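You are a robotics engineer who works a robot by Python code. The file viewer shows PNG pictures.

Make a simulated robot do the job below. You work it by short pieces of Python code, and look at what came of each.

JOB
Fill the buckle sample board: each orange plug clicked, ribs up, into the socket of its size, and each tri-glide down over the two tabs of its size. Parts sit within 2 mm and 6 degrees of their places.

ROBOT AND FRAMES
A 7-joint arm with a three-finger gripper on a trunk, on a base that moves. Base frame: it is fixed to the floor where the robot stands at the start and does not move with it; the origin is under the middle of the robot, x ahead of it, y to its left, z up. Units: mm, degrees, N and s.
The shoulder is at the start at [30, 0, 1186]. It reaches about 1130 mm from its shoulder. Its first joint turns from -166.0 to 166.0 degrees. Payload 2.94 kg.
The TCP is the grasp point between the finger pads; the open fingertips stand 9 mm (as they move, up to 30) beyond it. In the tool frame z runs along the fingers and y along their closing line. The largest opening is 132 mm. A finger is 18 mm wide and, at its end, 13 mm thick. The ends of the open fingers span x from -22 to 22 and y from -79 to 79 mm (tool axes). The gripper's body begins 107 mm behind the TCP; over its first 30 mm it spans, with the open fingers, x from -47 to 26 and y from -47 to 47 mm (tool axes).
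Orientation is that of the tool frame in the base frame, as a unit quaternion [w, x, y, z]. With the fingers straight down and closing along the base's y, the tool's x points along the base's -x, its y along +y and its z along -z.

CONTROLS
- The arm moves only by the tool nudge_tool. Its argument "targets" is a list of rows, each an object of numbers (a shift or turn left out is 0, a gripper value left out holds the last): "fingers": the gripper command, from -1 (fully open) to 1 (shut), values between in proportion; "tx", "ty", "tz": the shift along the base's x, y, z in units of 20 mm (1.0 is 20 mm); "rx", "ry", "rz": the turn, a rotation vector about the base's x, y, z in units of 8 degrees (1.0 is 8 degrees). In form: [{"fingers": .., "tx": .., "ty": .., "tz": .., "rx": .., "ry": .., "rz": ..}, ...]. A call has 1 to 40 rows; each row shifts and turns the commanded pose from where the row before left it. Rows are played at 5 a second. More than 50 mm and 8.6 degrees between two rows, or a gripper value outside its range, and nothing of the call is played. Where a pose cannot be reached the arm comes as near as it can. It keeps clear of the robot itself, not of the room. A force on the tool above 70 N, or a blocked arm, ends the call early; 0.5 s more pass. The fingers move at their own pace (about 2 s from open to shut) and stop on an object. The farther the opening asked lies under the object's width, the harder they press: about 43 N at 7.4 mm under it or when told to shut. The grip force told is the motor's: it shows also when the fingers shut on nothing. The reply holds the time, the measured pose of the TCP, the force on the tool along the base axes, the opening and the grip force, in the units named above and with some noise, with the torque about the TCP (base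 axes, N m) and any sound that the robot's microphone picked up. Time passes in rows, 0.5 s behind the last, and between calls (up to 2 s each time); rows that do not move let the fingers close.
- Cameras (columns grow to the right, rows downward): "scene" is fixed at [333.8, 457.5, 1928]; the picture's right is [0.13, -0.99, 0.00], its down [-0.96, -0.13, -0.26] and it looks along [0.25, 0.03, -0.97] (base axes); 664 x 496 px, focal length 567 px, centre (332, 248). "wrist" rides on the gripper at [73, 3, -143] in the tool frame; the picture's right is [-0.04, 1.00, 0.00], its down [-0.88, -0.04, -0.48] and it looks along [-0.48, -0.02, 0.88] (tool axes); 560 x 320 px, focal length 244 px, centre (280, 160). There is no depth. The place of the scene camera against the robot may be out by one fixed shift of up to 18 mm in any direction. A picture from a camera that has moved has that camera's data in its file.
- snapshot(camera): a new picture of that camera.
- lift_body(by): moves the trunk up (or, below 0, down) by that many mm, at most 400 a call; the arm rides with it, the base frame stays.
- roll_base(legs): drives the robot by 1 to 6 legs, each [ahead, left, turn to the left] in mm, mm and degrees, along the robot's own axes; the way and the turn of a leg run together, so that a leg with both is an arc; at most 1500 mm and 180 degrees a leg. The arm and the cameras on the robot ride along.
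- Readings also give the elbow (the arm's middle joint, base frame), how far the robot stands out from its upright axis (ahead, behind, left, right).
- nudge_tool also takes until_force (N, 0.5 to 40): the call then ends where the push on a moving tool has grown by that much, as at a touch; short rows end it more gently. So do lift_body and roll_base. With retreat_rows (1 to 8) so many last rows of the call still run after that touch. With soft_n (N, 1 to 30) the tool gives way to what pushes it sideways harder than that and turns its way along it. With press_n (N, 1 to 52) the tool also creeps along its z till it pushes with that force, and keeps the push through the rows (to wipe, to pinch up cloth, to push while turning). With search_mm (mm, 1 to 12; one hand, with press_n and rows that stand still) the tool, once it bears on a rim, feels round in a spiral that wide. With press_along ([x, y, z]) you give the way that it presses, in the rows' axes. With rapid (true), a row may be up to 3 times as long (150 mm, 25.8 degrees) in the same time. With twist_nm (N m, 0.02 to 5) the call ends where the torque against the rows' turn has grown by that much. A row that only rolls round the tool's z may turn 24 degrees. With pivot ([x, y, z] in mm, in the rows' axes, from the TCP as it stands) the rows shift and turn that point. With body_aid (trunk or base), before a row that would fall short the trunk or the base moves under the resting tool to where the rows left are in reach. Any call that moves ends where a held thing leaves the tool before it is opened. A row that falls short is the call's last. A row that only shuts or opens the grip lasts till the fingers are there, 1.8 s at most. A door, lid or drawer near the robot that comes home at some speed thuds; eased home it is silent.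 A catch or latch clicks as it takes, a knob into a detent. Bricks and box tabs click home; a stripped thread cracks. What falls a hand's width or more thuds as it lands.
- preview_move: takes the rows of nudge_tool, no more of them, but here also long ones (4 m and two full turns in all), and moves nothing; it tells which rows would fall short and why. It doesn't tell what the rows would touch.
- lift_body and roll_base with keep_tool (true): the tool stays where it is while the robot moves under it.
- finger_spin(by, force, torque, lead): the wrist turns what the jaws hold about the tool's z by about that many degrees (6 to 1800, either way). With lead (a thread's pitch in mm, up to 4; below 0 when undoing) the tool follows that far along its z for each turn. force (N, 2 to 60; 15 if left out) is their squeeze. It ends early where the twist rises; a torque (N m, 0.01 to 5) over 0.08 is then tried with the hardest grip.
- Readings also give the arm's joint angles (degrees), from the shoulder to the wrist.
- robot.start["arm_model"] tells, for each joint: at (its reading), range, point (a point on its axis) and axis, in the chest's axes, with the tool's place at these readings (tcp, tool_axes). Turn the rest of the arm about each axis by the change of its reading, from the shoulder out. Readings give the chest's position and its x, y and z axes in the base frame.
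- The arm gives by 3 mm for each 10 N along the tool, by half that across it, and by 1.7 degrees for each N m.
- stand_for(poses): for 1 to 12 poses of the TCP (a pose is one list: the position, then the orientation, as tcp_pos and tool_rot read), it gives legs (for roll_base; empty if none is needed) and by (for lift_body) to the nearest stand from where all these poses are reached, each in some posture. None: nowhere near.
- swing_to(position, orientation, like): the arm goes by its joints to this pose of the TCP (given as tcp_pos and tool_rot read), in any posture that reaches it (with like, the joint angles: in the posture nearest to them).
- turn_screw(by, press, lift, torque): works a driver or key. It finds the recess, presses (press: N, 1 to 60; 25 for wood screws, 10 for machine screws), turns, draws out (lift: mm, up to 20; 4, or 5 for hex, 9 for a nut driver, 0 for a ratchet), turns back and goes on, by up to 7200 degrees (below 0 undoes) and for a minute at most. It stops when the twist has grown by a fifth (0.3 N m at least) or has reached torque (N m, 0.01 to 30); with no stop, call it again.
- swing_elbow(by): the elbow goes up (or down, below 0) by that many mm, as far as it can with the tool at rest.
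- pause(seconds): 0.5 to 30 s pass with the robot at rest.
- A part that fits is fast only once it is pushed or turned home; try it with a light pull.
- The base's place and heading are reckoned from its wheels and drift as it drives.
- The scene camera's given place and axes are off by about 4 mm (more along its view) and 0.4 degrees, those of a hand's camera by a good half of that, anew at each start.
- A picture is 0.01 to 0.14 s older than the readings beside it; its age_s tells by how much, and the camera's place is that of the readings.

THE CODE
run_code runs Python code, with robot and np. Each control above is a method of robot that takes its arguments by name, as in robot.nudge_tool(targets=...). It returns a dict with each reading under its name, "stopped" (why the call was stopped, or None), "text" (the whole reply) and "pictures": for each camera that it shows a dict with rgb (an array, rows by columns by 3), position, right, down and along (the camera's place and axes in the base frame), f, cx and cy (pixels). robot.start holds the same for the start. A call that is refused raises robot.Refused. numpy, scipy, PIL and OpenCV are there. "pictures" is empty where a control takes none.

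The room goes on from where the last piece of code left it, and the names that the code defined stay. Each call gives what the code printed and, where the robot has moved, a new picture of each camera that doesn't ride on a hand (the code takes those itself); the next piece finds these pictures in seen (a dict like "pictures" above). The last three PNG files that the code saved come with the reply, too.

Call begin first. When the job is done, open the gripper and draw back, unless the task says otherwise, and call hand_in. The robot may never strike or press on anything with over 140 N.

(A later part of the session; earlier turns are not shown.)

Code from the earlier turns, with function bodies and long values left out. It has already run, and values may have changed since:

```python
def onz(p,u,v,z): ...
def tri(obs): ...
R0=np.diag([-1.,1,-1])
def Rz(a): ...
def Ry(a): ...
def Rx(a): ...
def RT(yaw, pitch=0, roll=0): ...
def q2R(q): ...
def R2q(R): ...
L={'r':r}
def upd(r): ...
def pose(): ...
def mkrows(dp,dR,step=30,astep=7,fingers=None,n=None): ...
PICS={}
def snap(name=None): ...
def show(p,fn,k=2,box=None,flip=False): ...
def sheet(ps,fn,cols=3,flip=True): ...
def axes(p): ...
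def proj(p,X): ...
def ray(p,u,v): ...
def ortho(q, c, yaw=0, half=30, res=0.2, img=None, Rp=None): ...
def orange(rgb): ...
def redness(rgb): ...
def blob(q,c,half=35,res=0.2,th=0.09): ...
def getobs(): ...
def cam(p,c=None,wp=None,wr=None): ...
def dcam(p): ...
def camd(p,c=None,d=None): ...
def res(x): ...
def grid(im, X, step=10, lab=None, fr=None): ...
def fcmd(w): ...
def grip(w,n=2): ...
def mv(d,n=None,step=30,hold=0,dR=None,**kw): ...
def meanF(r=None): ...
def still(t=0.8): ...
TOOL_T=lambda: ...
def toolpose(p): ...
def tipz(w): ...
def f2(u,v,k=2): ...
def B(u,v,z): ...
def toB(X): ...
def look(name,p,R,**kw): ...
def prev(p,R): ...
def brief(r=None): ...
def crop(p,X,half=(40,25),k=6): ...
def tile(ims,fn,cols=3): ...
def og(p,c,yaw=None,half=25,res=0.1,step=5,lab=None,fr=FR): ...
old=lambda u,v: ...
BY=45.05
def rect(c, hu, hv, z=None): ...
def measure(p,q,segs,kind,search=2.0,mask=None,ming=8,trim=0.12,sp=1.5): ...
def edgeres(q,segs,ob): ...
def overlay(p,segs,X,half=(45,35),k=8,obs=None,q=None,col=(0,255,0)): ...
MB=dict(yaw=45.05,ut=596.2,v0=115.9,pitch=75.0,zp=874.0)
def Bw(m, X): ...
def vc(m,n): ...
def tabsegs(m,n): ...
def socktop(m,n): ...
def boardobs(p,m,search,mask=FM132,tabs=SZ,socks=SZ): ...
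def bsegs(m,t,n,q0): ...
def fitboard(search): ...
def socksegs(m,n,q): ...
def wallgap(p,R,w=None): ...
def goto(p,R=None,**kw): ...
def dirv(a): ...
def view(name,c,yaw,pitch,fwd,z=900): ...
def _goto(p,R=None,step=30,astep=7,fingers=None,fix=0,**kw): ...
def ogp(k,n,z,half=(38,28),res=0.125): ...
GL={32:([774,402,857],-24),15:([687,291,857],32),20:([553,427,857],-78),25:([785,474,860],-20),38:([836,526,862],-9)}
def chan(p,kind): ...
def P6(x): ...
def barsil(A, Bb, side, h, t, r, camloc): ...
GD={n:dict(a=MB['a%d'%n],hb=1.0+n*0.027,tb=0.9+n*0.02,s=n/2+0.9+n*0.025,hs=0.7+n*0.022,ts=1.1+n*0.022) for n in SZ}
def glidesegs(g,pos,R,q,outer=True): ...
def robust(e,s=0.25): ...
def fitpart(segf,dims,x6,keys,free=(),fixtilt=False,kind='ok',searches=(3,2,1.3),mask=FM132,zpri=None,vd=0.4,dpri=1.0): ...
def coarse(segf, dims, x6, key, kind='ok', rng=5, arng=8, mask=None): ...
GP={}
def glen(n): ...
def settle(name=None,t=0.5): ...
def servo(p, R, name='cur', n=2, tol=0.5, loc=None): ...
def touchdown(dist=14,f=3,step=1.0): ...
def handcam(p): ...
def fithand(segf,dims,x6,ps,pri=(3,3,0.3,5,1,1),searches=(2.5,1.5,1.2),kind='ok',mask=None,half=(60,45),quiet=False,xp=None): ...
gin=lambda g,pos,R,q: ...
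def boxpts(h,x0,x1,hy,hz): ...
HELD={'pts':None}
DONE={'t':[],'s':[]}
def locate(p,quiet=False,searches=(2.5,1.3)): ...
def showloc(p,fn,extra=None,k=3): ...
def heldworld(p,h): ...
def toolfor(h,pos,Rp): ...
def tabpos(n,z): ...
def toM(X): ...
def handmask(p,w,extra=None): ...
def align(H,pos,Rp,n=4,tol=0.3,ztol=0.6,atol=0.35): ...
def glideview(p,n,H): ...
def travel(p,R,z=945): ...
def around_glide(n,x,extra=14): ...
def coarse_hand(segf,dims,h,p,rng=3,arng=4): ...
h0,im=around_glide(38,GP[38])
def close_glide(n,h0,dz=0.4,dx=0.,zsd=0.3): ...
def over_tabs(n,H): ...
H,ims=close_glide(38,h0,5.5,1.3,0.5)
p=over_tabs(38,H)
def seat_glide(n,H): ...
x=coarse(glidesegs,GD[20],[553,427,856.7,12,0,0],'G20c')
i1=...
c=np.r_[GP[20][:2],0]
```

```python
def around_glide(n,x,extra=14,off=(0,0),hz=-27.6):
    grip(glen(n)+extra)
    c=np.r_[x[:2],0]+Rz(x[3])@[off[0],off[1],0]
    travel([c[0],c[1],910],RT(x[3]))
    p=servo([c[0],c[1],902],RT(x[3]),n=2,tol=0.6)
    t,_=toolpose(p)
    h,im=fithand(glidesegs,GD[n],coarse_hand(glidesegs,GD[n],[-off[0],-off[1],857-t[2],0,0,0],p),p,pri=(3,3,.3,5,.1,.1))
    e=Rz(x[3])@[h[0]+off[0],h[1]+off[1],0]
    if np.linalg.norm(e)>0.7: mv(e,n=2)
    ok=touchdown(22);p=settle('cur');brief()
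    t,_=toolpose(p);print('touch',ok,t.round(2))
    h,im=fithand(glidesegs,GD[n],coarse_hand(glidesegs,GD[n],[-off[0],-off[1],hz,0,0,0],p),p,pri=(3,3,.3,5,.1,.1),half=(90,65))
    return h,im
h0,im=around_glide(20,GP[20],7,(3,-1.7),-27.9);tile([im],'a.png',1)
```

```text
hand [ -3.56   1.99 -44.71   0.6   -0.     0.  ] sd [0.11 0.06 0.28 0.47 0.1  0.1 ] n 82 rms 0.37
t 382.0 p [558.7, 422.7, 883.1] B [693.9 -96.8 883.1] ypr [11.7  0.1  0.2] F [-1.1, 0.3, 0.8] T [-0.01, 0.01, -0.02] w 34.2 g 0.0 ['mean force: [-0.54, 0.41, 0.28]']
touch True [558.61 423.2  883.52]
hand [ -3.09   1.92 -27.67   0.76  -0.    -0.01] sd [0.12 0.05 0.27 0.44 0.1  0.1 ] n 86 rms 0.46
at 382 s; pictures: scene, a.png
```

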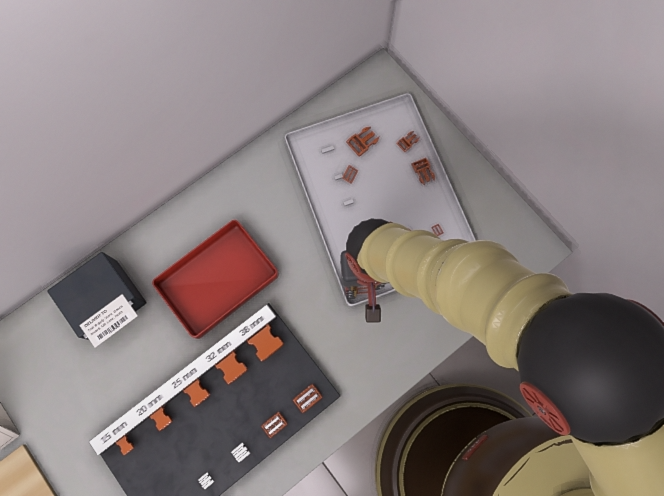

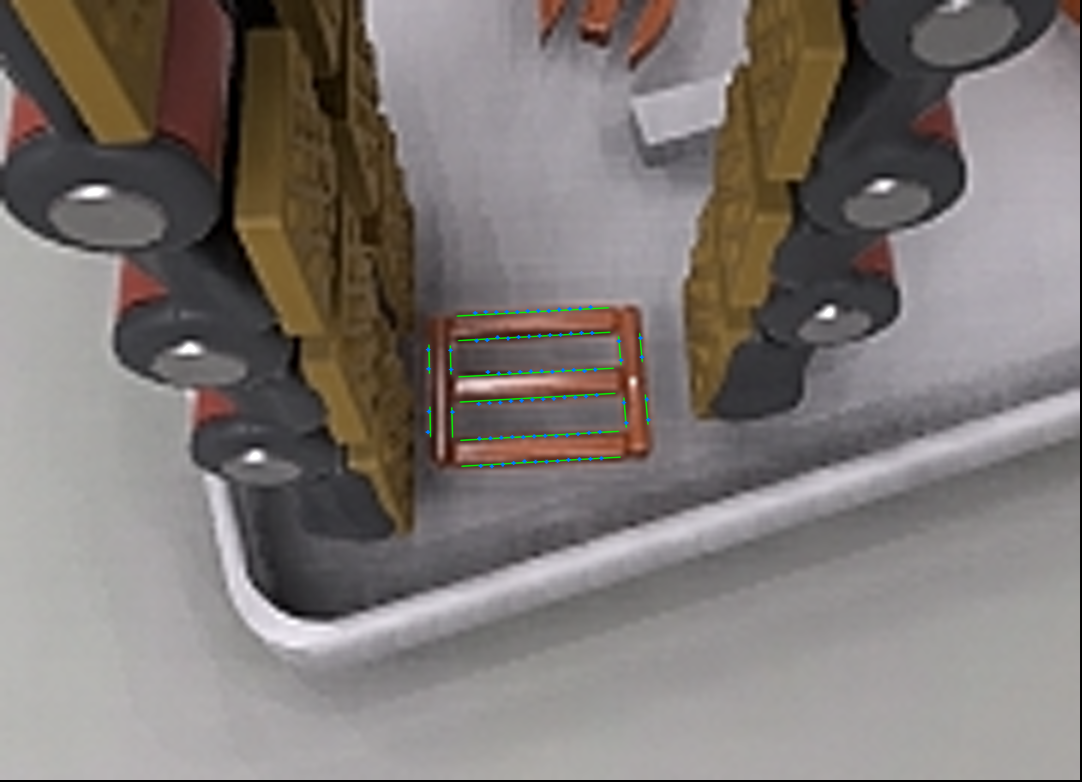

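```python
H,ims=close_glide(20,h0,0.0,0.,0.2)
assert abs(L['r']['width']-glen(20))<2
p=over_tabs(20,H)
tile(ims+glideview(p,20,H),'a.png',2)
```

```text
hand [ -3.17   1.92 -27.55   0.53   0.    -0.03] sd [0.09 0.06 0.19 0.45 0.1  0.1 ] n 169 rms 0.48
t 384.8 p [558.6, 422.8, 883.3] B [693.9 -96.6 883.3] ypr [11.7 -0.1  0.2] F [0.5, -0.2, 0.1] T [0.01, 0.02, -0.04] w 27.0 g 33.0 ['mean force: [0.0, -0.08, 0.43]']
t 387.2 p [558.4, 422.3, 908.9] B [693.4 -96.8 908.9] ypr [11.7 -0.1  0.2] F [0.7, -0.3, 0.9] T [0.01, 0.0, -0.02] w 27.0 g 33.2 ['mean force: [0.31, 0.16, -0.15]']
hand [ -2.68  -0.1  -27.55   0.05   0.    -0.05] sd [0.05 0.08 0.05 0.5  0.1  0.1 ] n 157 rms 0.59
 err [ -0.55   1.38 -11.97] ang [ 0.09  0.05 -0.12] d [ 0.    0.67 -0.48] F [ 0.39  0.08 -0.06]
 err [ 0.63 -0.53  0.86] ang [ 0.08  0.03 -0.11] d [-0.33  0.34  0.3 ] F [-0.14  0.1  -0.27]
 err [-0.34  0.14 -0.28] ang [ 0.11  0.01 -0.09] d [-0.37  0.67  0.82] F [-0.28  0.32 -0.16]
hand [ -2.71  -0.15 -27.54  -0.51   0.    -0.08] sd [0.05 0.09 0.05 0.54 0.1  0.1 ] n 80 rms 0.75
at 397 s; pictures: scene, a.png
```

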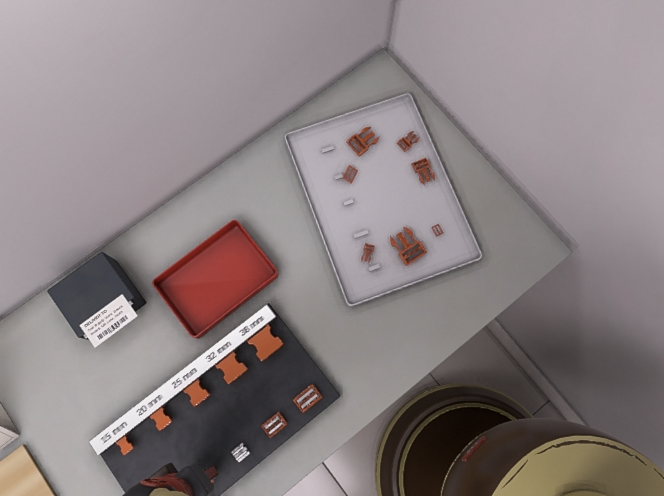

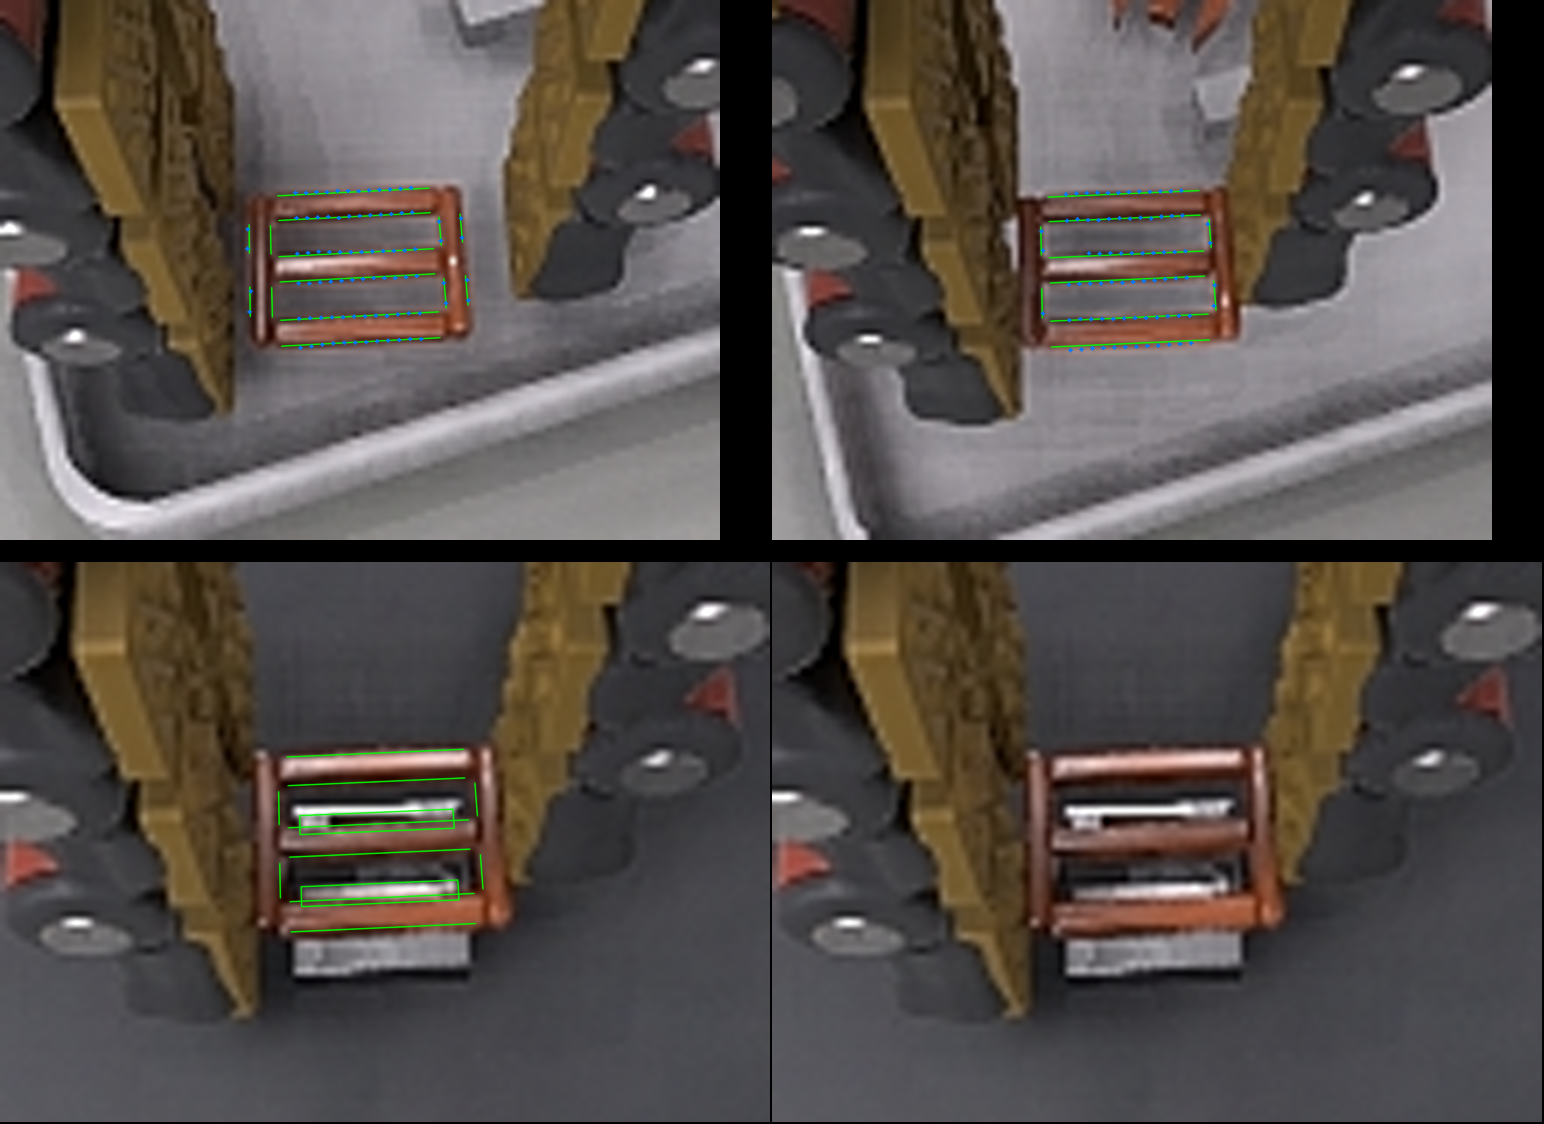

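```python
seat_glide(20,H)
```

```text
touch True [0.24 0.   0.23] [0.   0.2  0.02]
[-0.09  0.39  1.93] [ 0.12 -0.28  0.09]
at 406 s; pictures: scene, a.png
```

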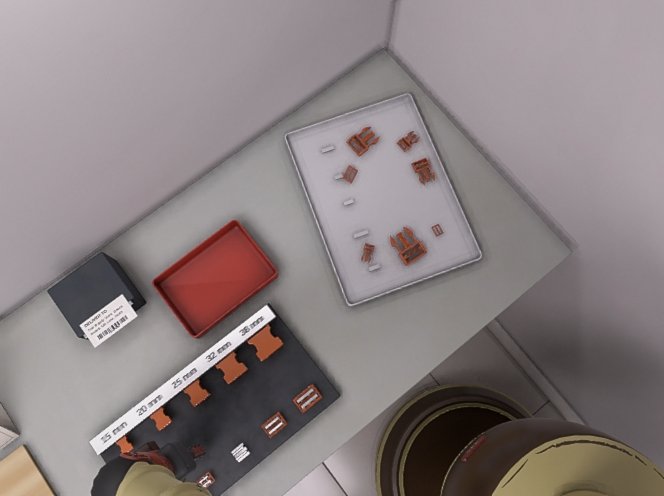

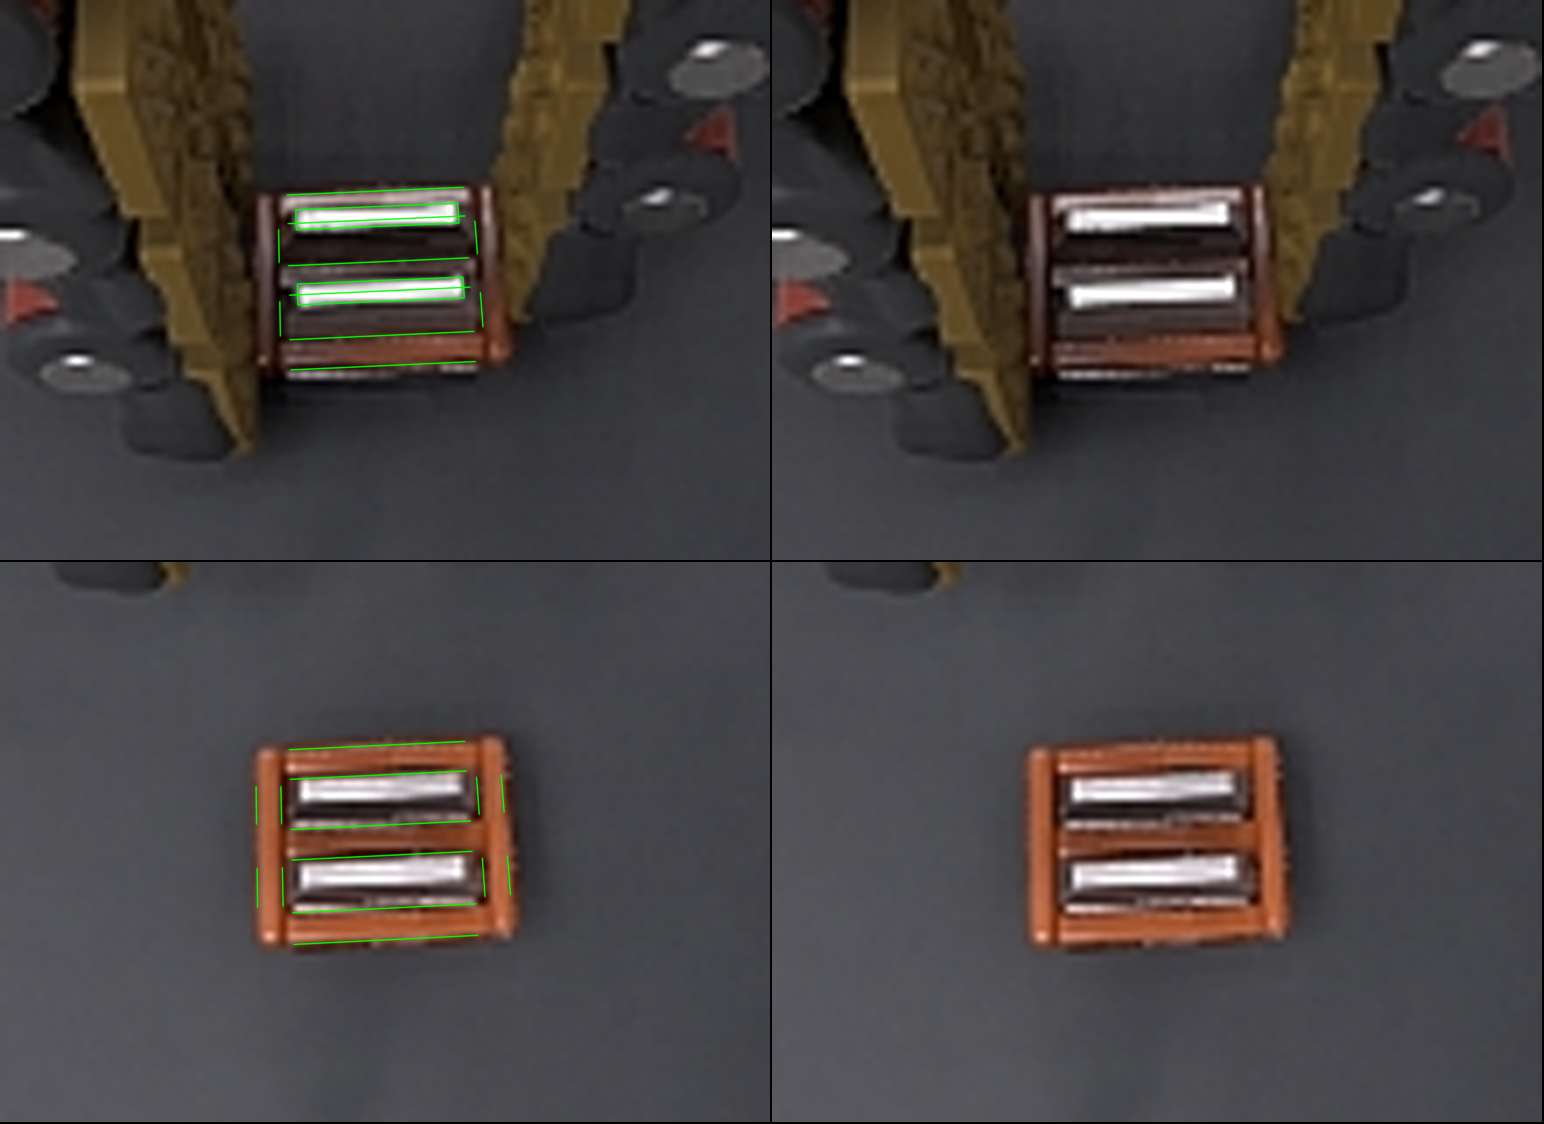

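```python
travel([680,310,935],RT(0));grip(132)
view('G15c',GL[15][0],-58,0,45,903)
view('G15d',GL[15][0],-58,-20,30,903)
x=coarse(glidesegs,GD[15],[687,291,856.7,-58,0,0],'G15c')
GP[15],GD[15],i1=fitpart(glidesegs,GD[15],x,['G15c','G15d','T0'],free=GD[15].keys(),searches=(2.5,2,1.3),dpri=0.3,fixtilt=True)
goto([687,291,925],RT(GP[15][3]))
h0,im=around_glide(15,GP[15],10,(0,0),-27.7);tile(i1+[im],'a.png',2)
```

```text
pose [686.94 290.91 859.37 -57.41  -0.    -0.  ] {'a': 6.99, 'hb': 1.31, 'tb': 1.27, 's': 9.39, 'hs': 1.34, 'ts': 1.48} n 182 rms 0.42
hand [  0.73  -0.21 -45.43   0.14   0.    -0.01] sd [0.12 0.09 0.29 0.66 0.1  0.1 ] n 56 rms 0.38
t 432.8 p [687.0, 287.4, 883.0] B [ 688.8 -283.2  883. ] ypr [-57.5   0.2  -0.1] F [0.5, 0.4, 0.2] T [-0.01, 0.03, 0.02] w 31.5 g 0.2 ['mean force: [0.1, -0.13, 0.27]']
touch True [686.8  289.29 884.28]
hand [ -0.07   0.26 -27.47   0.05   0.    -0.02] sd [0.13 0.08 0.29 0.62 0.1  0.1 ] n 62 rms 0.39
at 433 s; pictures: scene
```

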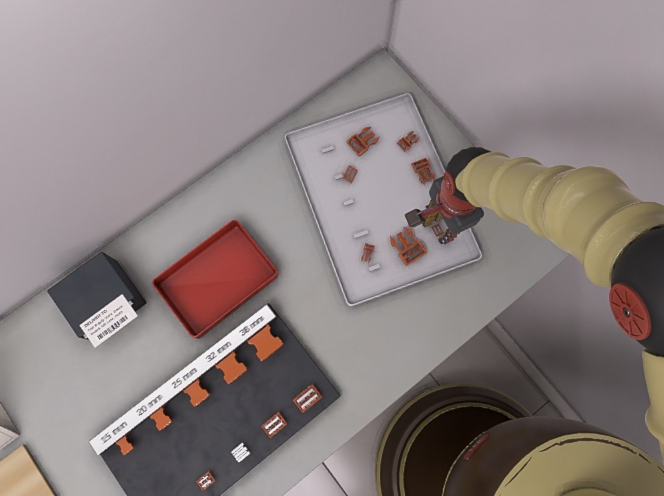

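View /workdir/runs/start0/a.png

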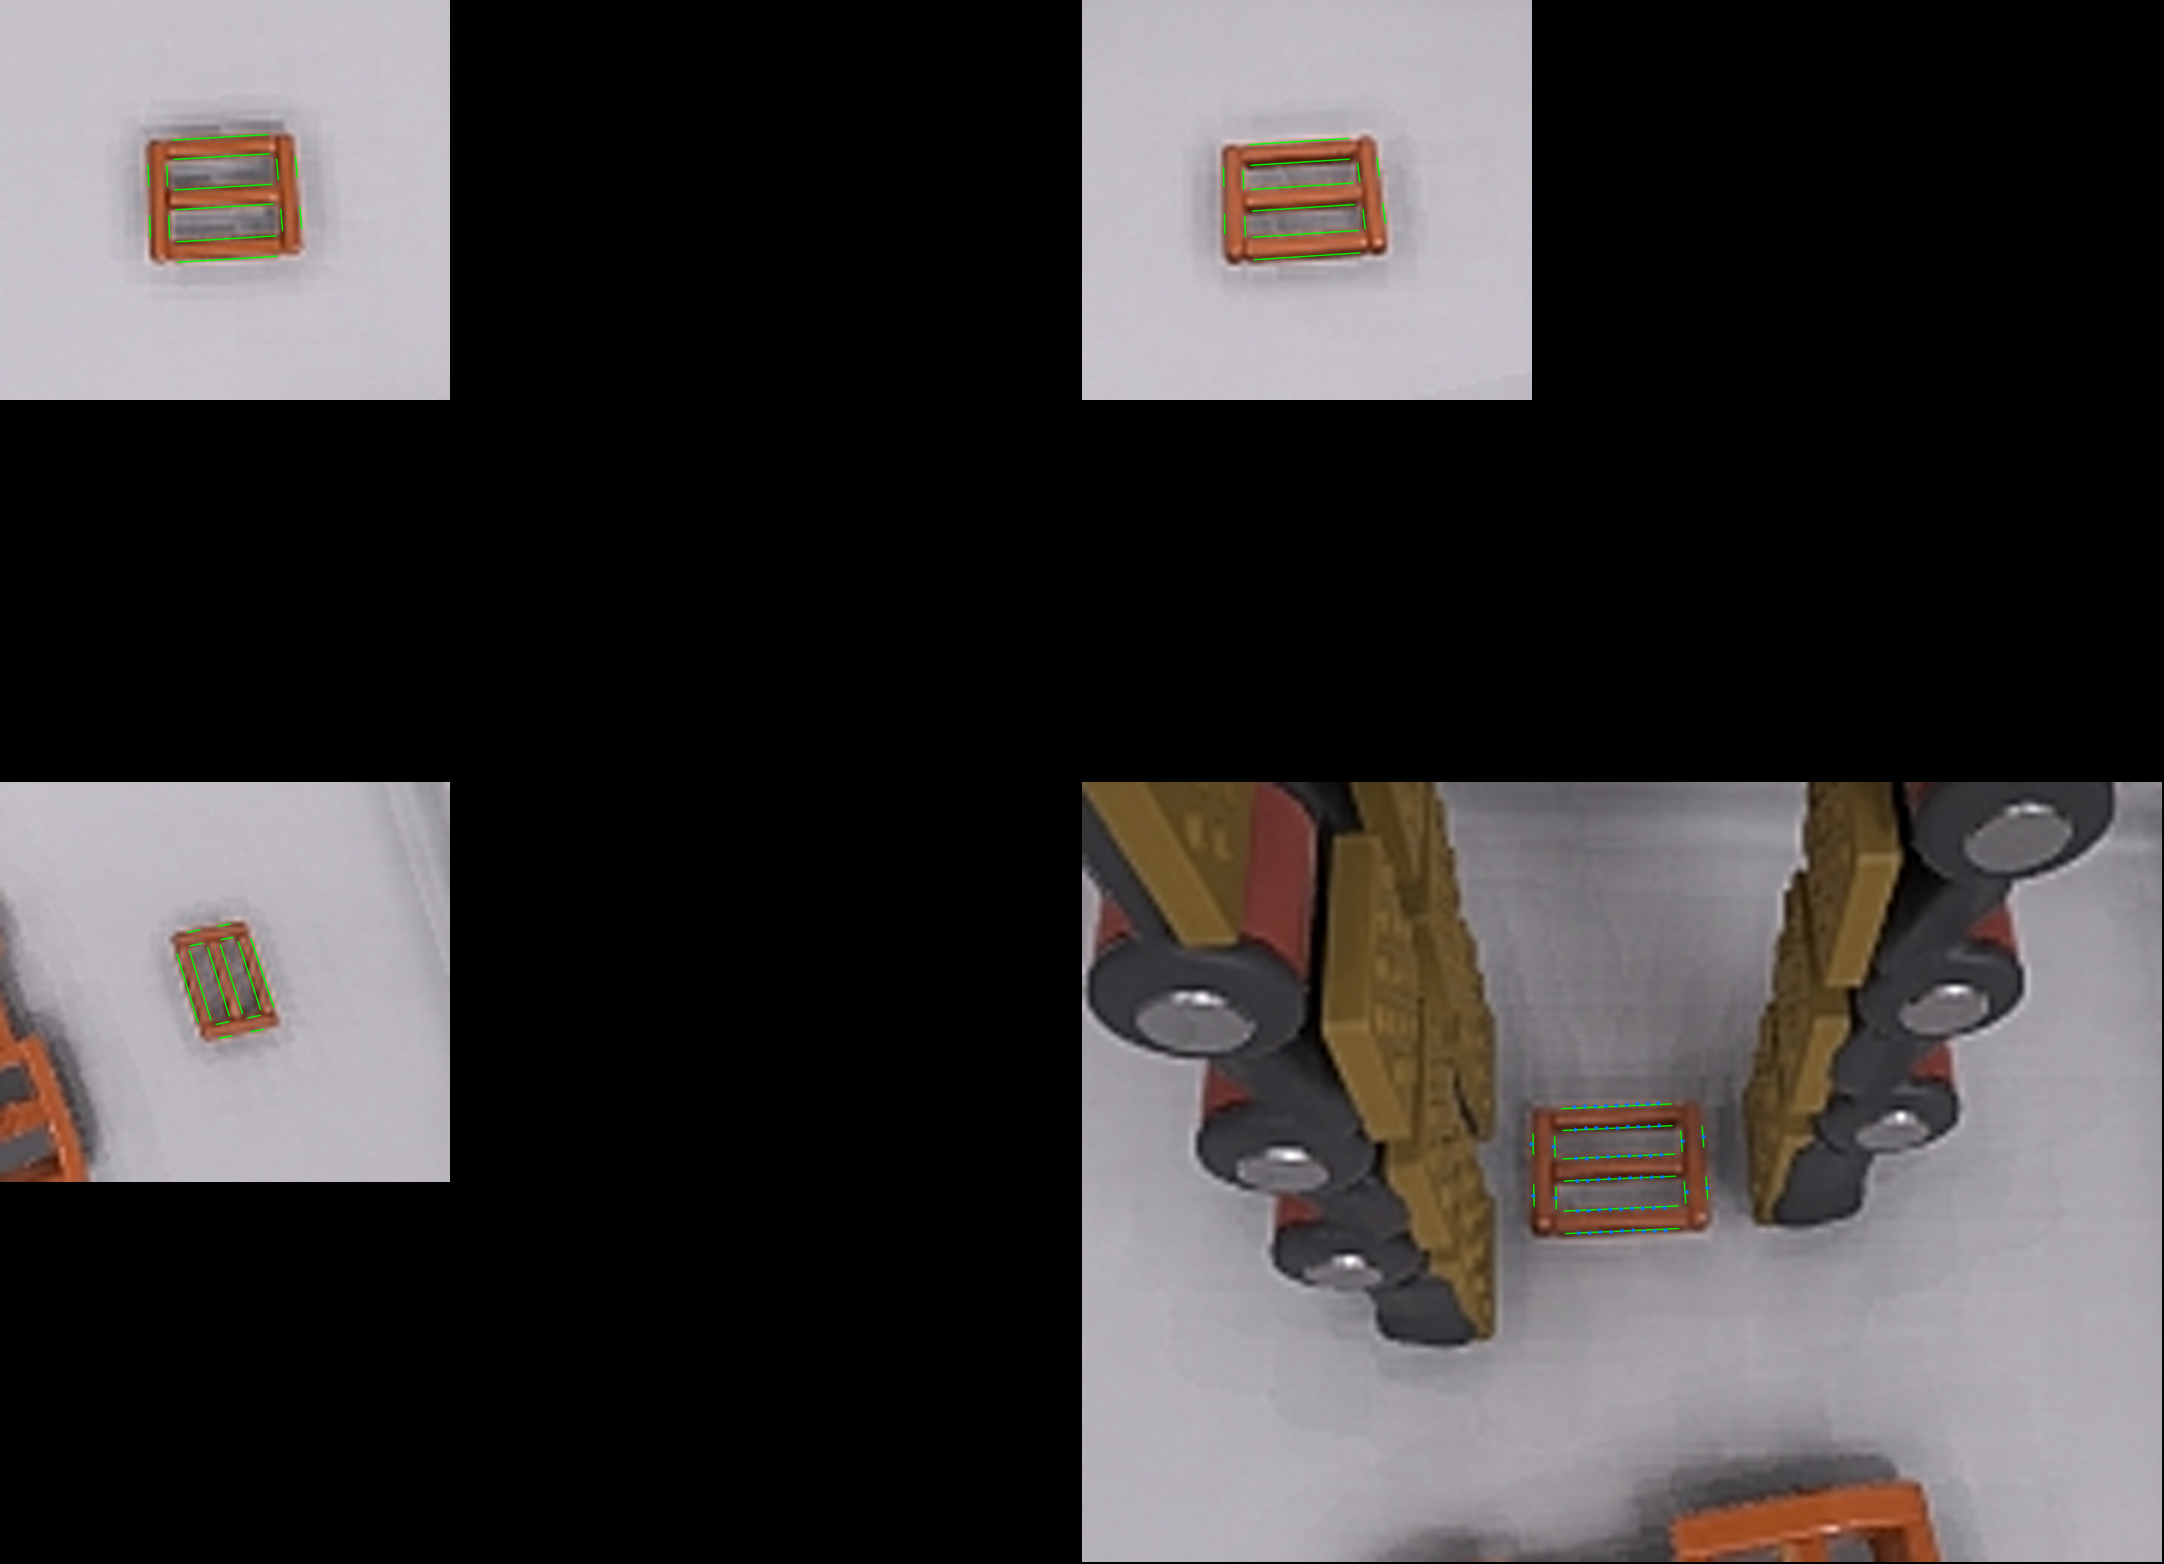

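```python
GD[15].update(s=9.52,a=7.05)
h0[2]=-27.5
H,ims=close_glide(15,h0,-0.2,0.,0.1)
assert abs(L['r']['width']-glen(15))<2
mv([0,0,40]);goto([620,400,955],RT(0))
p=over_tabs(15,H)
tile(ims+glideview(p,15,H),'a.png',2)
```

```text
hand [ -0.15   0.26 -27.3    0.2    0.    -0.02] sd [0.06 0.07 0.1  0.58 0.1  0.1 ] n 124 rms 0.22
t 435.5 p [686.4, 287.6, 883.0] B [ 688.5 -282.6  883. ] ypr [-57.5   0.1  -0.2] F [0.0, 0.8, -0.2] T [0.03, -0.02, 0.02] w 22.1 g 33.1 ['mean force: [-0.42, 0.22, 0.32]']
t 437.9 p [685.7, 288.6, 908.8] B [ 688.7 -281.4  908.8] ypr [-57.5   0.1  -0.2] F [-0.1, -0.6, -0.7] T [0.01, 0.0, -0.01] w 22.1 g 32.9 ['mean force: [0.48, 0.14, -0.27]']
hand [ -0.91  -0.19 -27.29   0.02   0.    -0.03] sd [0.05 0.1  0.05 0.65 0.1  0.1 ] n 116 rms 0.38
 err [-0.61 -0.85 -9.22] ang [-0.12 -0.15  0.08] d [0.03 0.44 0.56] F [0.   0.18 0.25]
 err [-0.6   0.74 -0.07] ang [-0.04 -0.18  0.08] d [-0.33  0.88  0.52] F [-0.2  -0.23 -0.05]
 err [ 0.34  0.54 -1.02] ang [-0.08 -0.22  0.08] d [-0.56  0.67  1.04] F [ 0.18  0.23 -0.16]
 err [0.   0.27 0.39] ang [-0.06 -0.23  0.07] d [ 0.1   0.59 -0.04] F [ 0.36  0.21 -0.35]
hand [ -0.72   0.1  -27.29  -0.9    0.    -0.06] sd [0.06 0.11 0.05 0.76 0.1  0.1 ] n 54 rms 0.73
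at 451 s; pictures: scene, a.png
```

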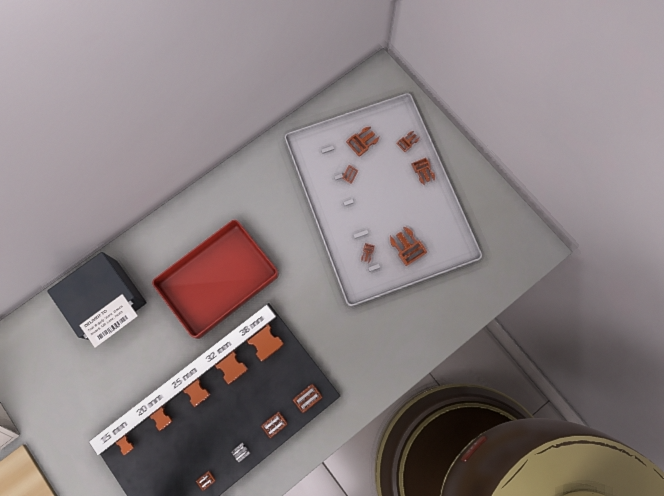

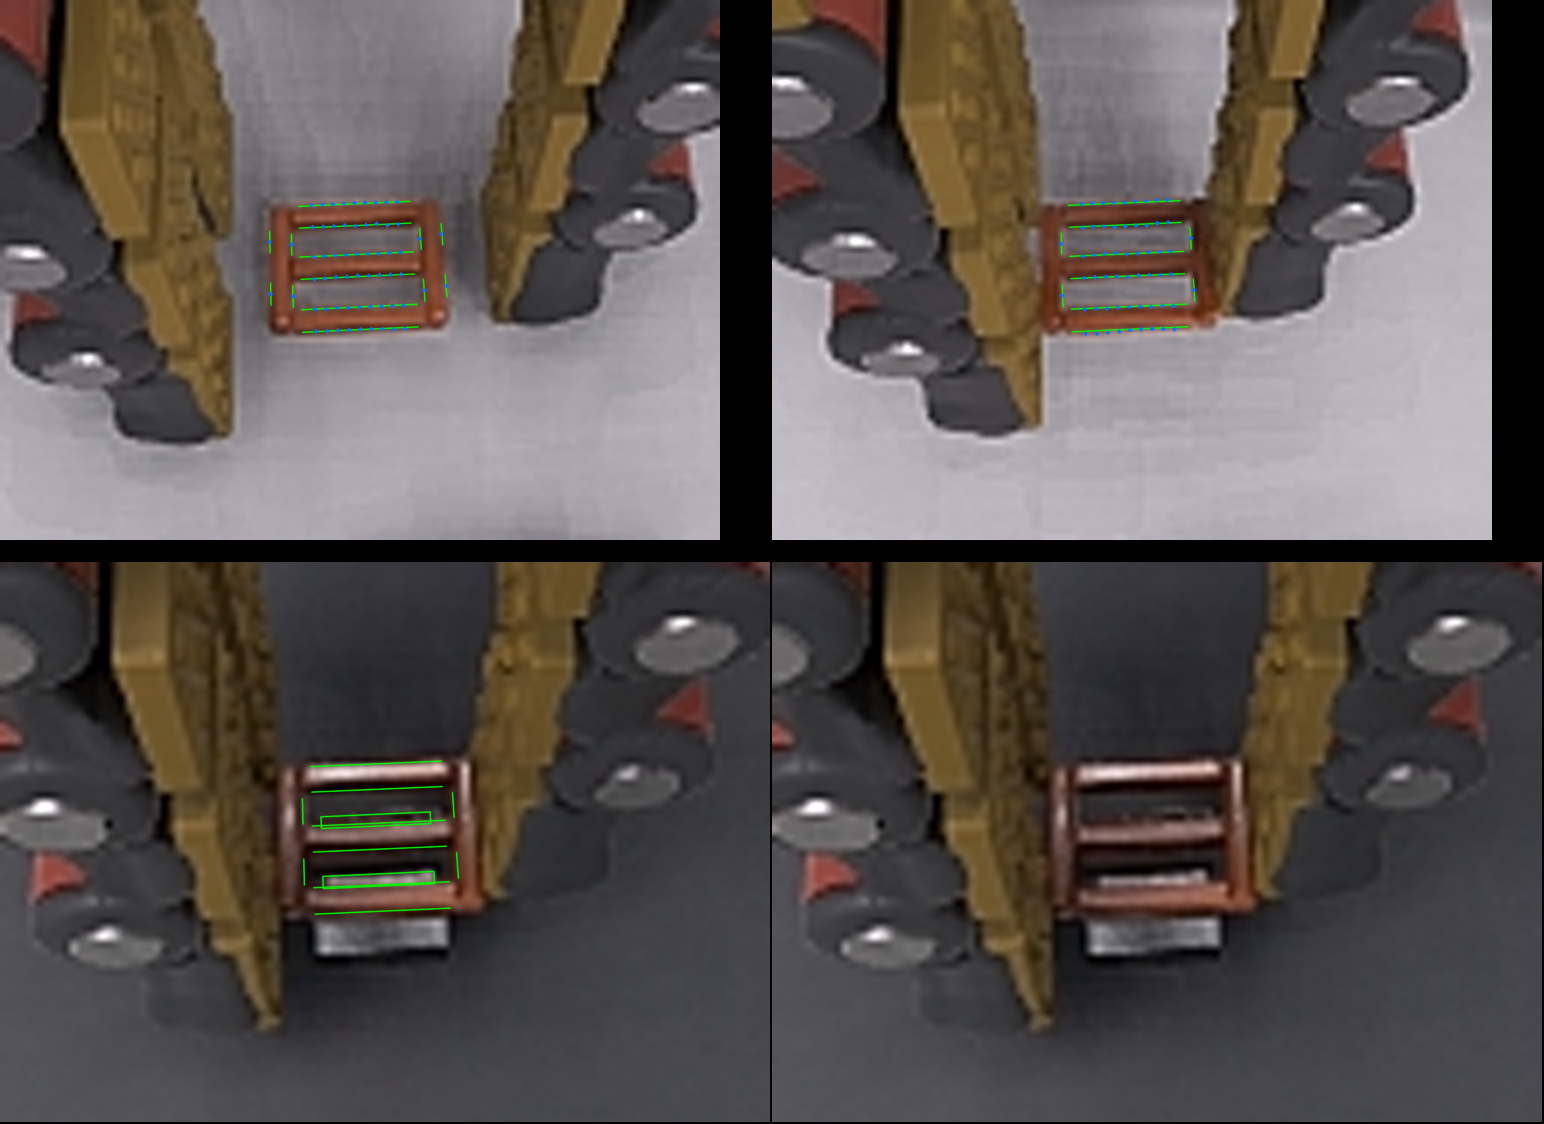

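```python
seat_glide(15,H)
```

```text
touch True [0.11 0.35 0.2 ] [-0.1  -0.54  0.62]
[-0.25 -0.64  3.5 ] [0.22 0.28 0.1 ]
at 461 s; pictures: scene, a.png
```

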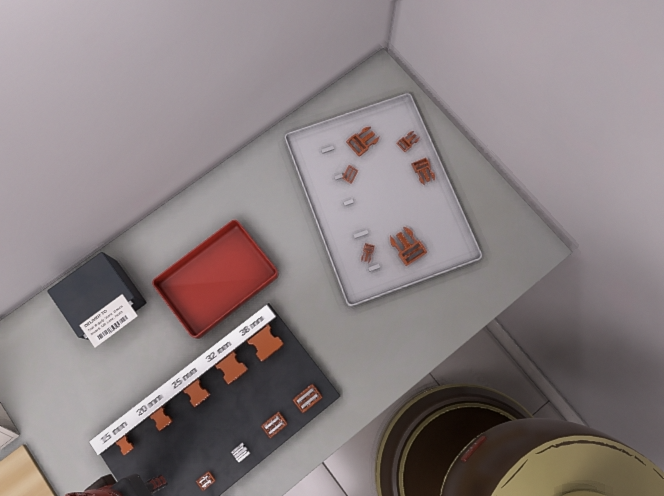

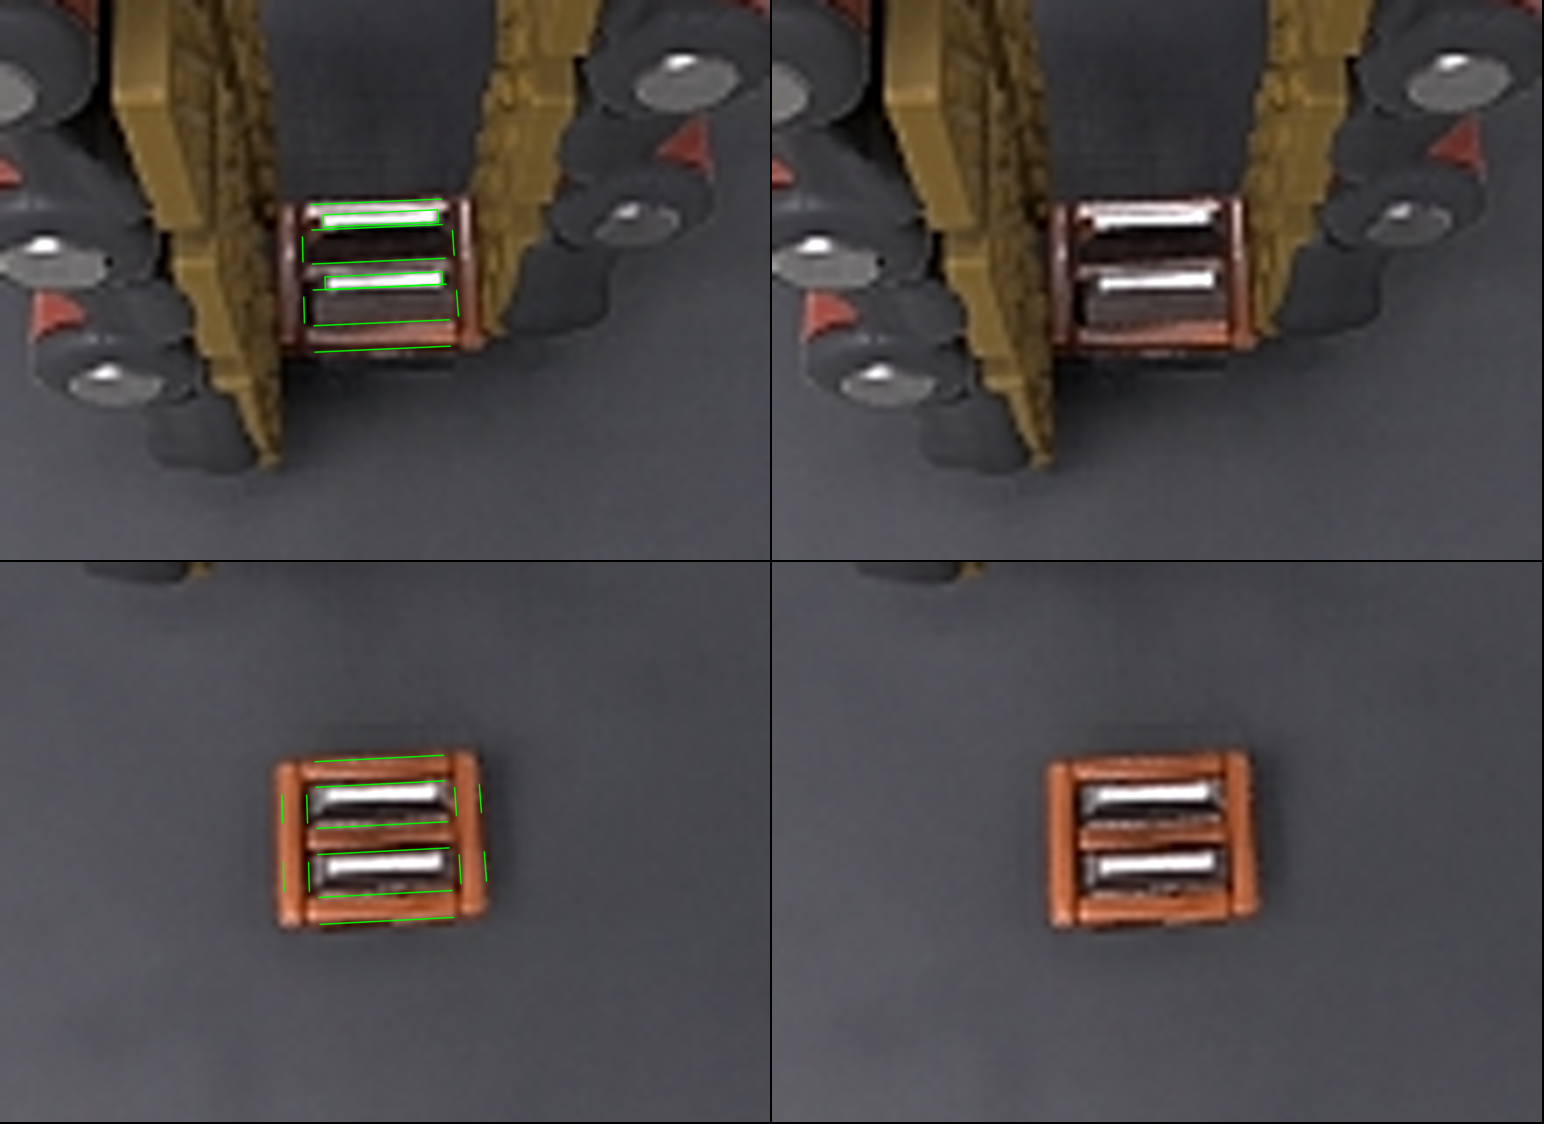

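```python
c=np.r_[GP[25][:2],0]
travel([790,490,940],RT(70));grip(132)
view('G25c',GP[25][:3],70,0,55,903)
tile([og(PICS[k],c+[0,0,z],70,(55,55),0.15,10,'%s z%g'%(k,z),(c,GP[25][3])) for k,z in (('G25c',861.5),('T1',861.5))],'a.png',2)
```

```text
at 471 s; pictures: scene, a.png
```

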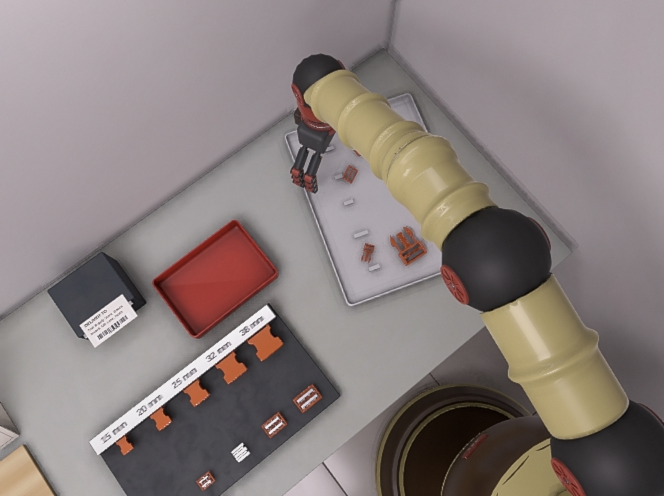

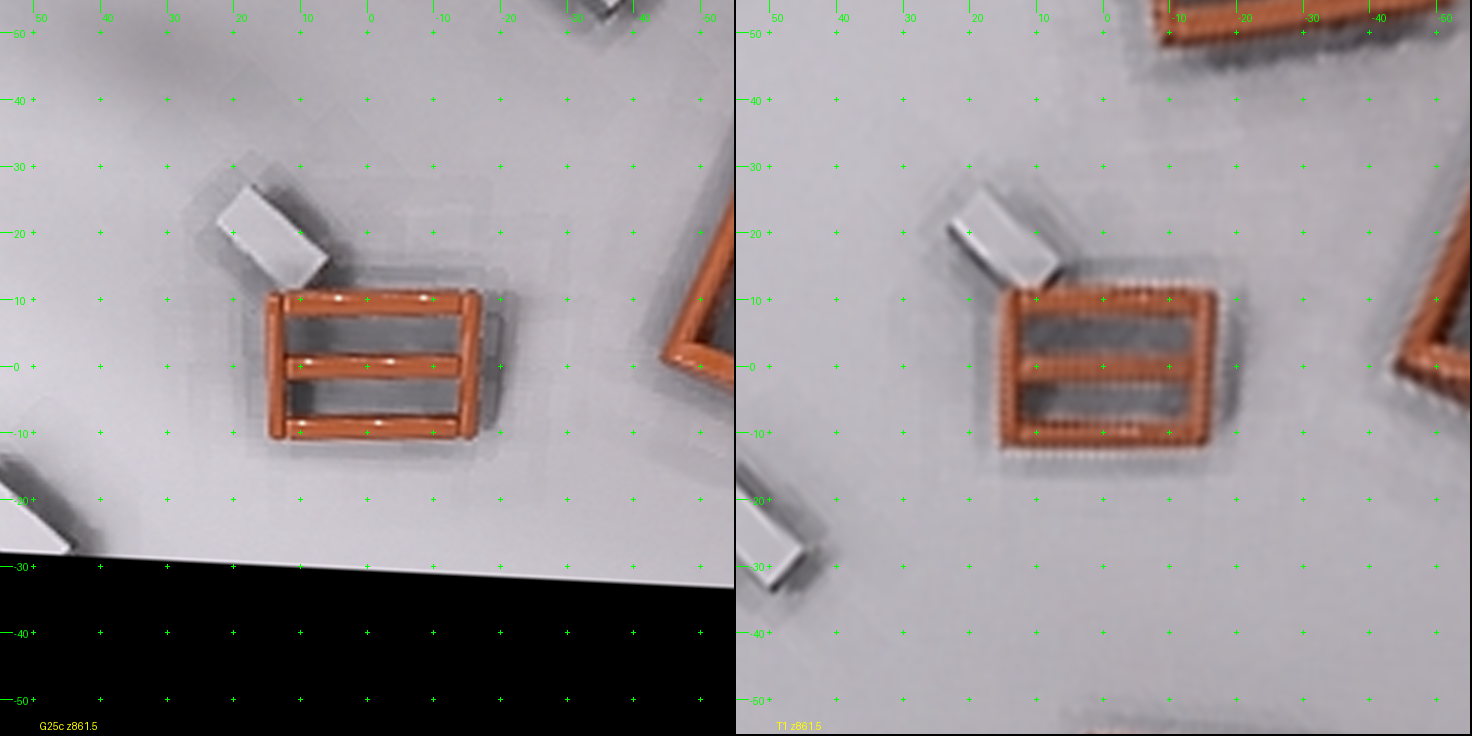

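```python
x=GP[25];grip(glen(25)+9)
c=np.r_[x[:2],0]+Rz(x[3])@[-8.7,0,0]
goto([c[0],c[1],905],RT(x[3]))
p=servo([c[0],c[1],899],RT(x[3]),n=1,tol=0.6);t,_=toolpose(p)
h,im=fithand(glidesegs,GD[25],[8.7,0,860.8-t[2],0,0,-19.1],p,pri=(3,3,.3,5,.5,.5))
e=Rz(x[3])@[h[0]-8.7,h[1],0]
if np.linalg.norm(e)>0.7: mv(e,n=2)
ok=touchdown(20);p=settle('cur');brief();t,_=toolpose(p)
h,im=fithand(glidesegs,GD[25],[8.7,0,860.8-t[2],0,0,-19.1],p,pri=(3,3,.3,5,.5,.5),half=(70,60))
ims=[im]
if t[2]<885.5:
    mv([0,0,0.5]);grip(glen(25)-5,3);brief()
    mv([0,0,15],n=5);p=settle('cur');brief()
    h,im=fithand(gin,GD[25],h,p,pri=(3,3,.3,5,3,3),half=(70,60));ims.append(im)
tile(ims,'a.png',2)
```

```text
hand [  8.84   0.23 -38.13   0.13  -0.01 -19.11] sd [0.13 0.06 0.26 0.43 0.5  0.49] n 88 rms 0.31
t 481.3 p [780.8, 466.5, 884.0] B [ 881.8 -223.   884. ] ypr [70.2  0.1 -0.1] F [-0.5, -0.4, -0.2] T [-0.02, 0.01, -0.02] w 41.4 g 0.0 ['mean force: [0.02, -0.21, -0.23]']
hand [  7.81  -0.14 -23.59   0.13   0.02 -19.12] sd [0.13 0.05 0.25 0.42 0.5  0.49] n 88 rms 0.38
t 483.5 p [780.1, 466.4, 884.6] B [ 881.2 -222.6  884.6] ypr [70.2  0.2  0. ] F [-0.2, -0.3, -0.5] T [-0.04, -0.02, 0.02] w 32.1 g 23.5 ['mean force: [-0.11, 0.15, 0.13]']
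t 485.5 p [780.4, 465.4, 899.8] B [ 880.7 -223.5  899.8] ypr [70.2  0.2 -0.1] F [0.3, 1.0, -0.1] T [0.03, 0.03, 0.01] w 32.1 g 23.5 ['mean force: [0.01, -0.29, 0.28]']
hand [  7.88   0.09 -23.68  -1.99  -3.37 -19.36] sd [0.14 0.11 0.28 1.19 2.39 1.87] n 80 rms 0.40
at 485 s; pictures: scene, a.png
```

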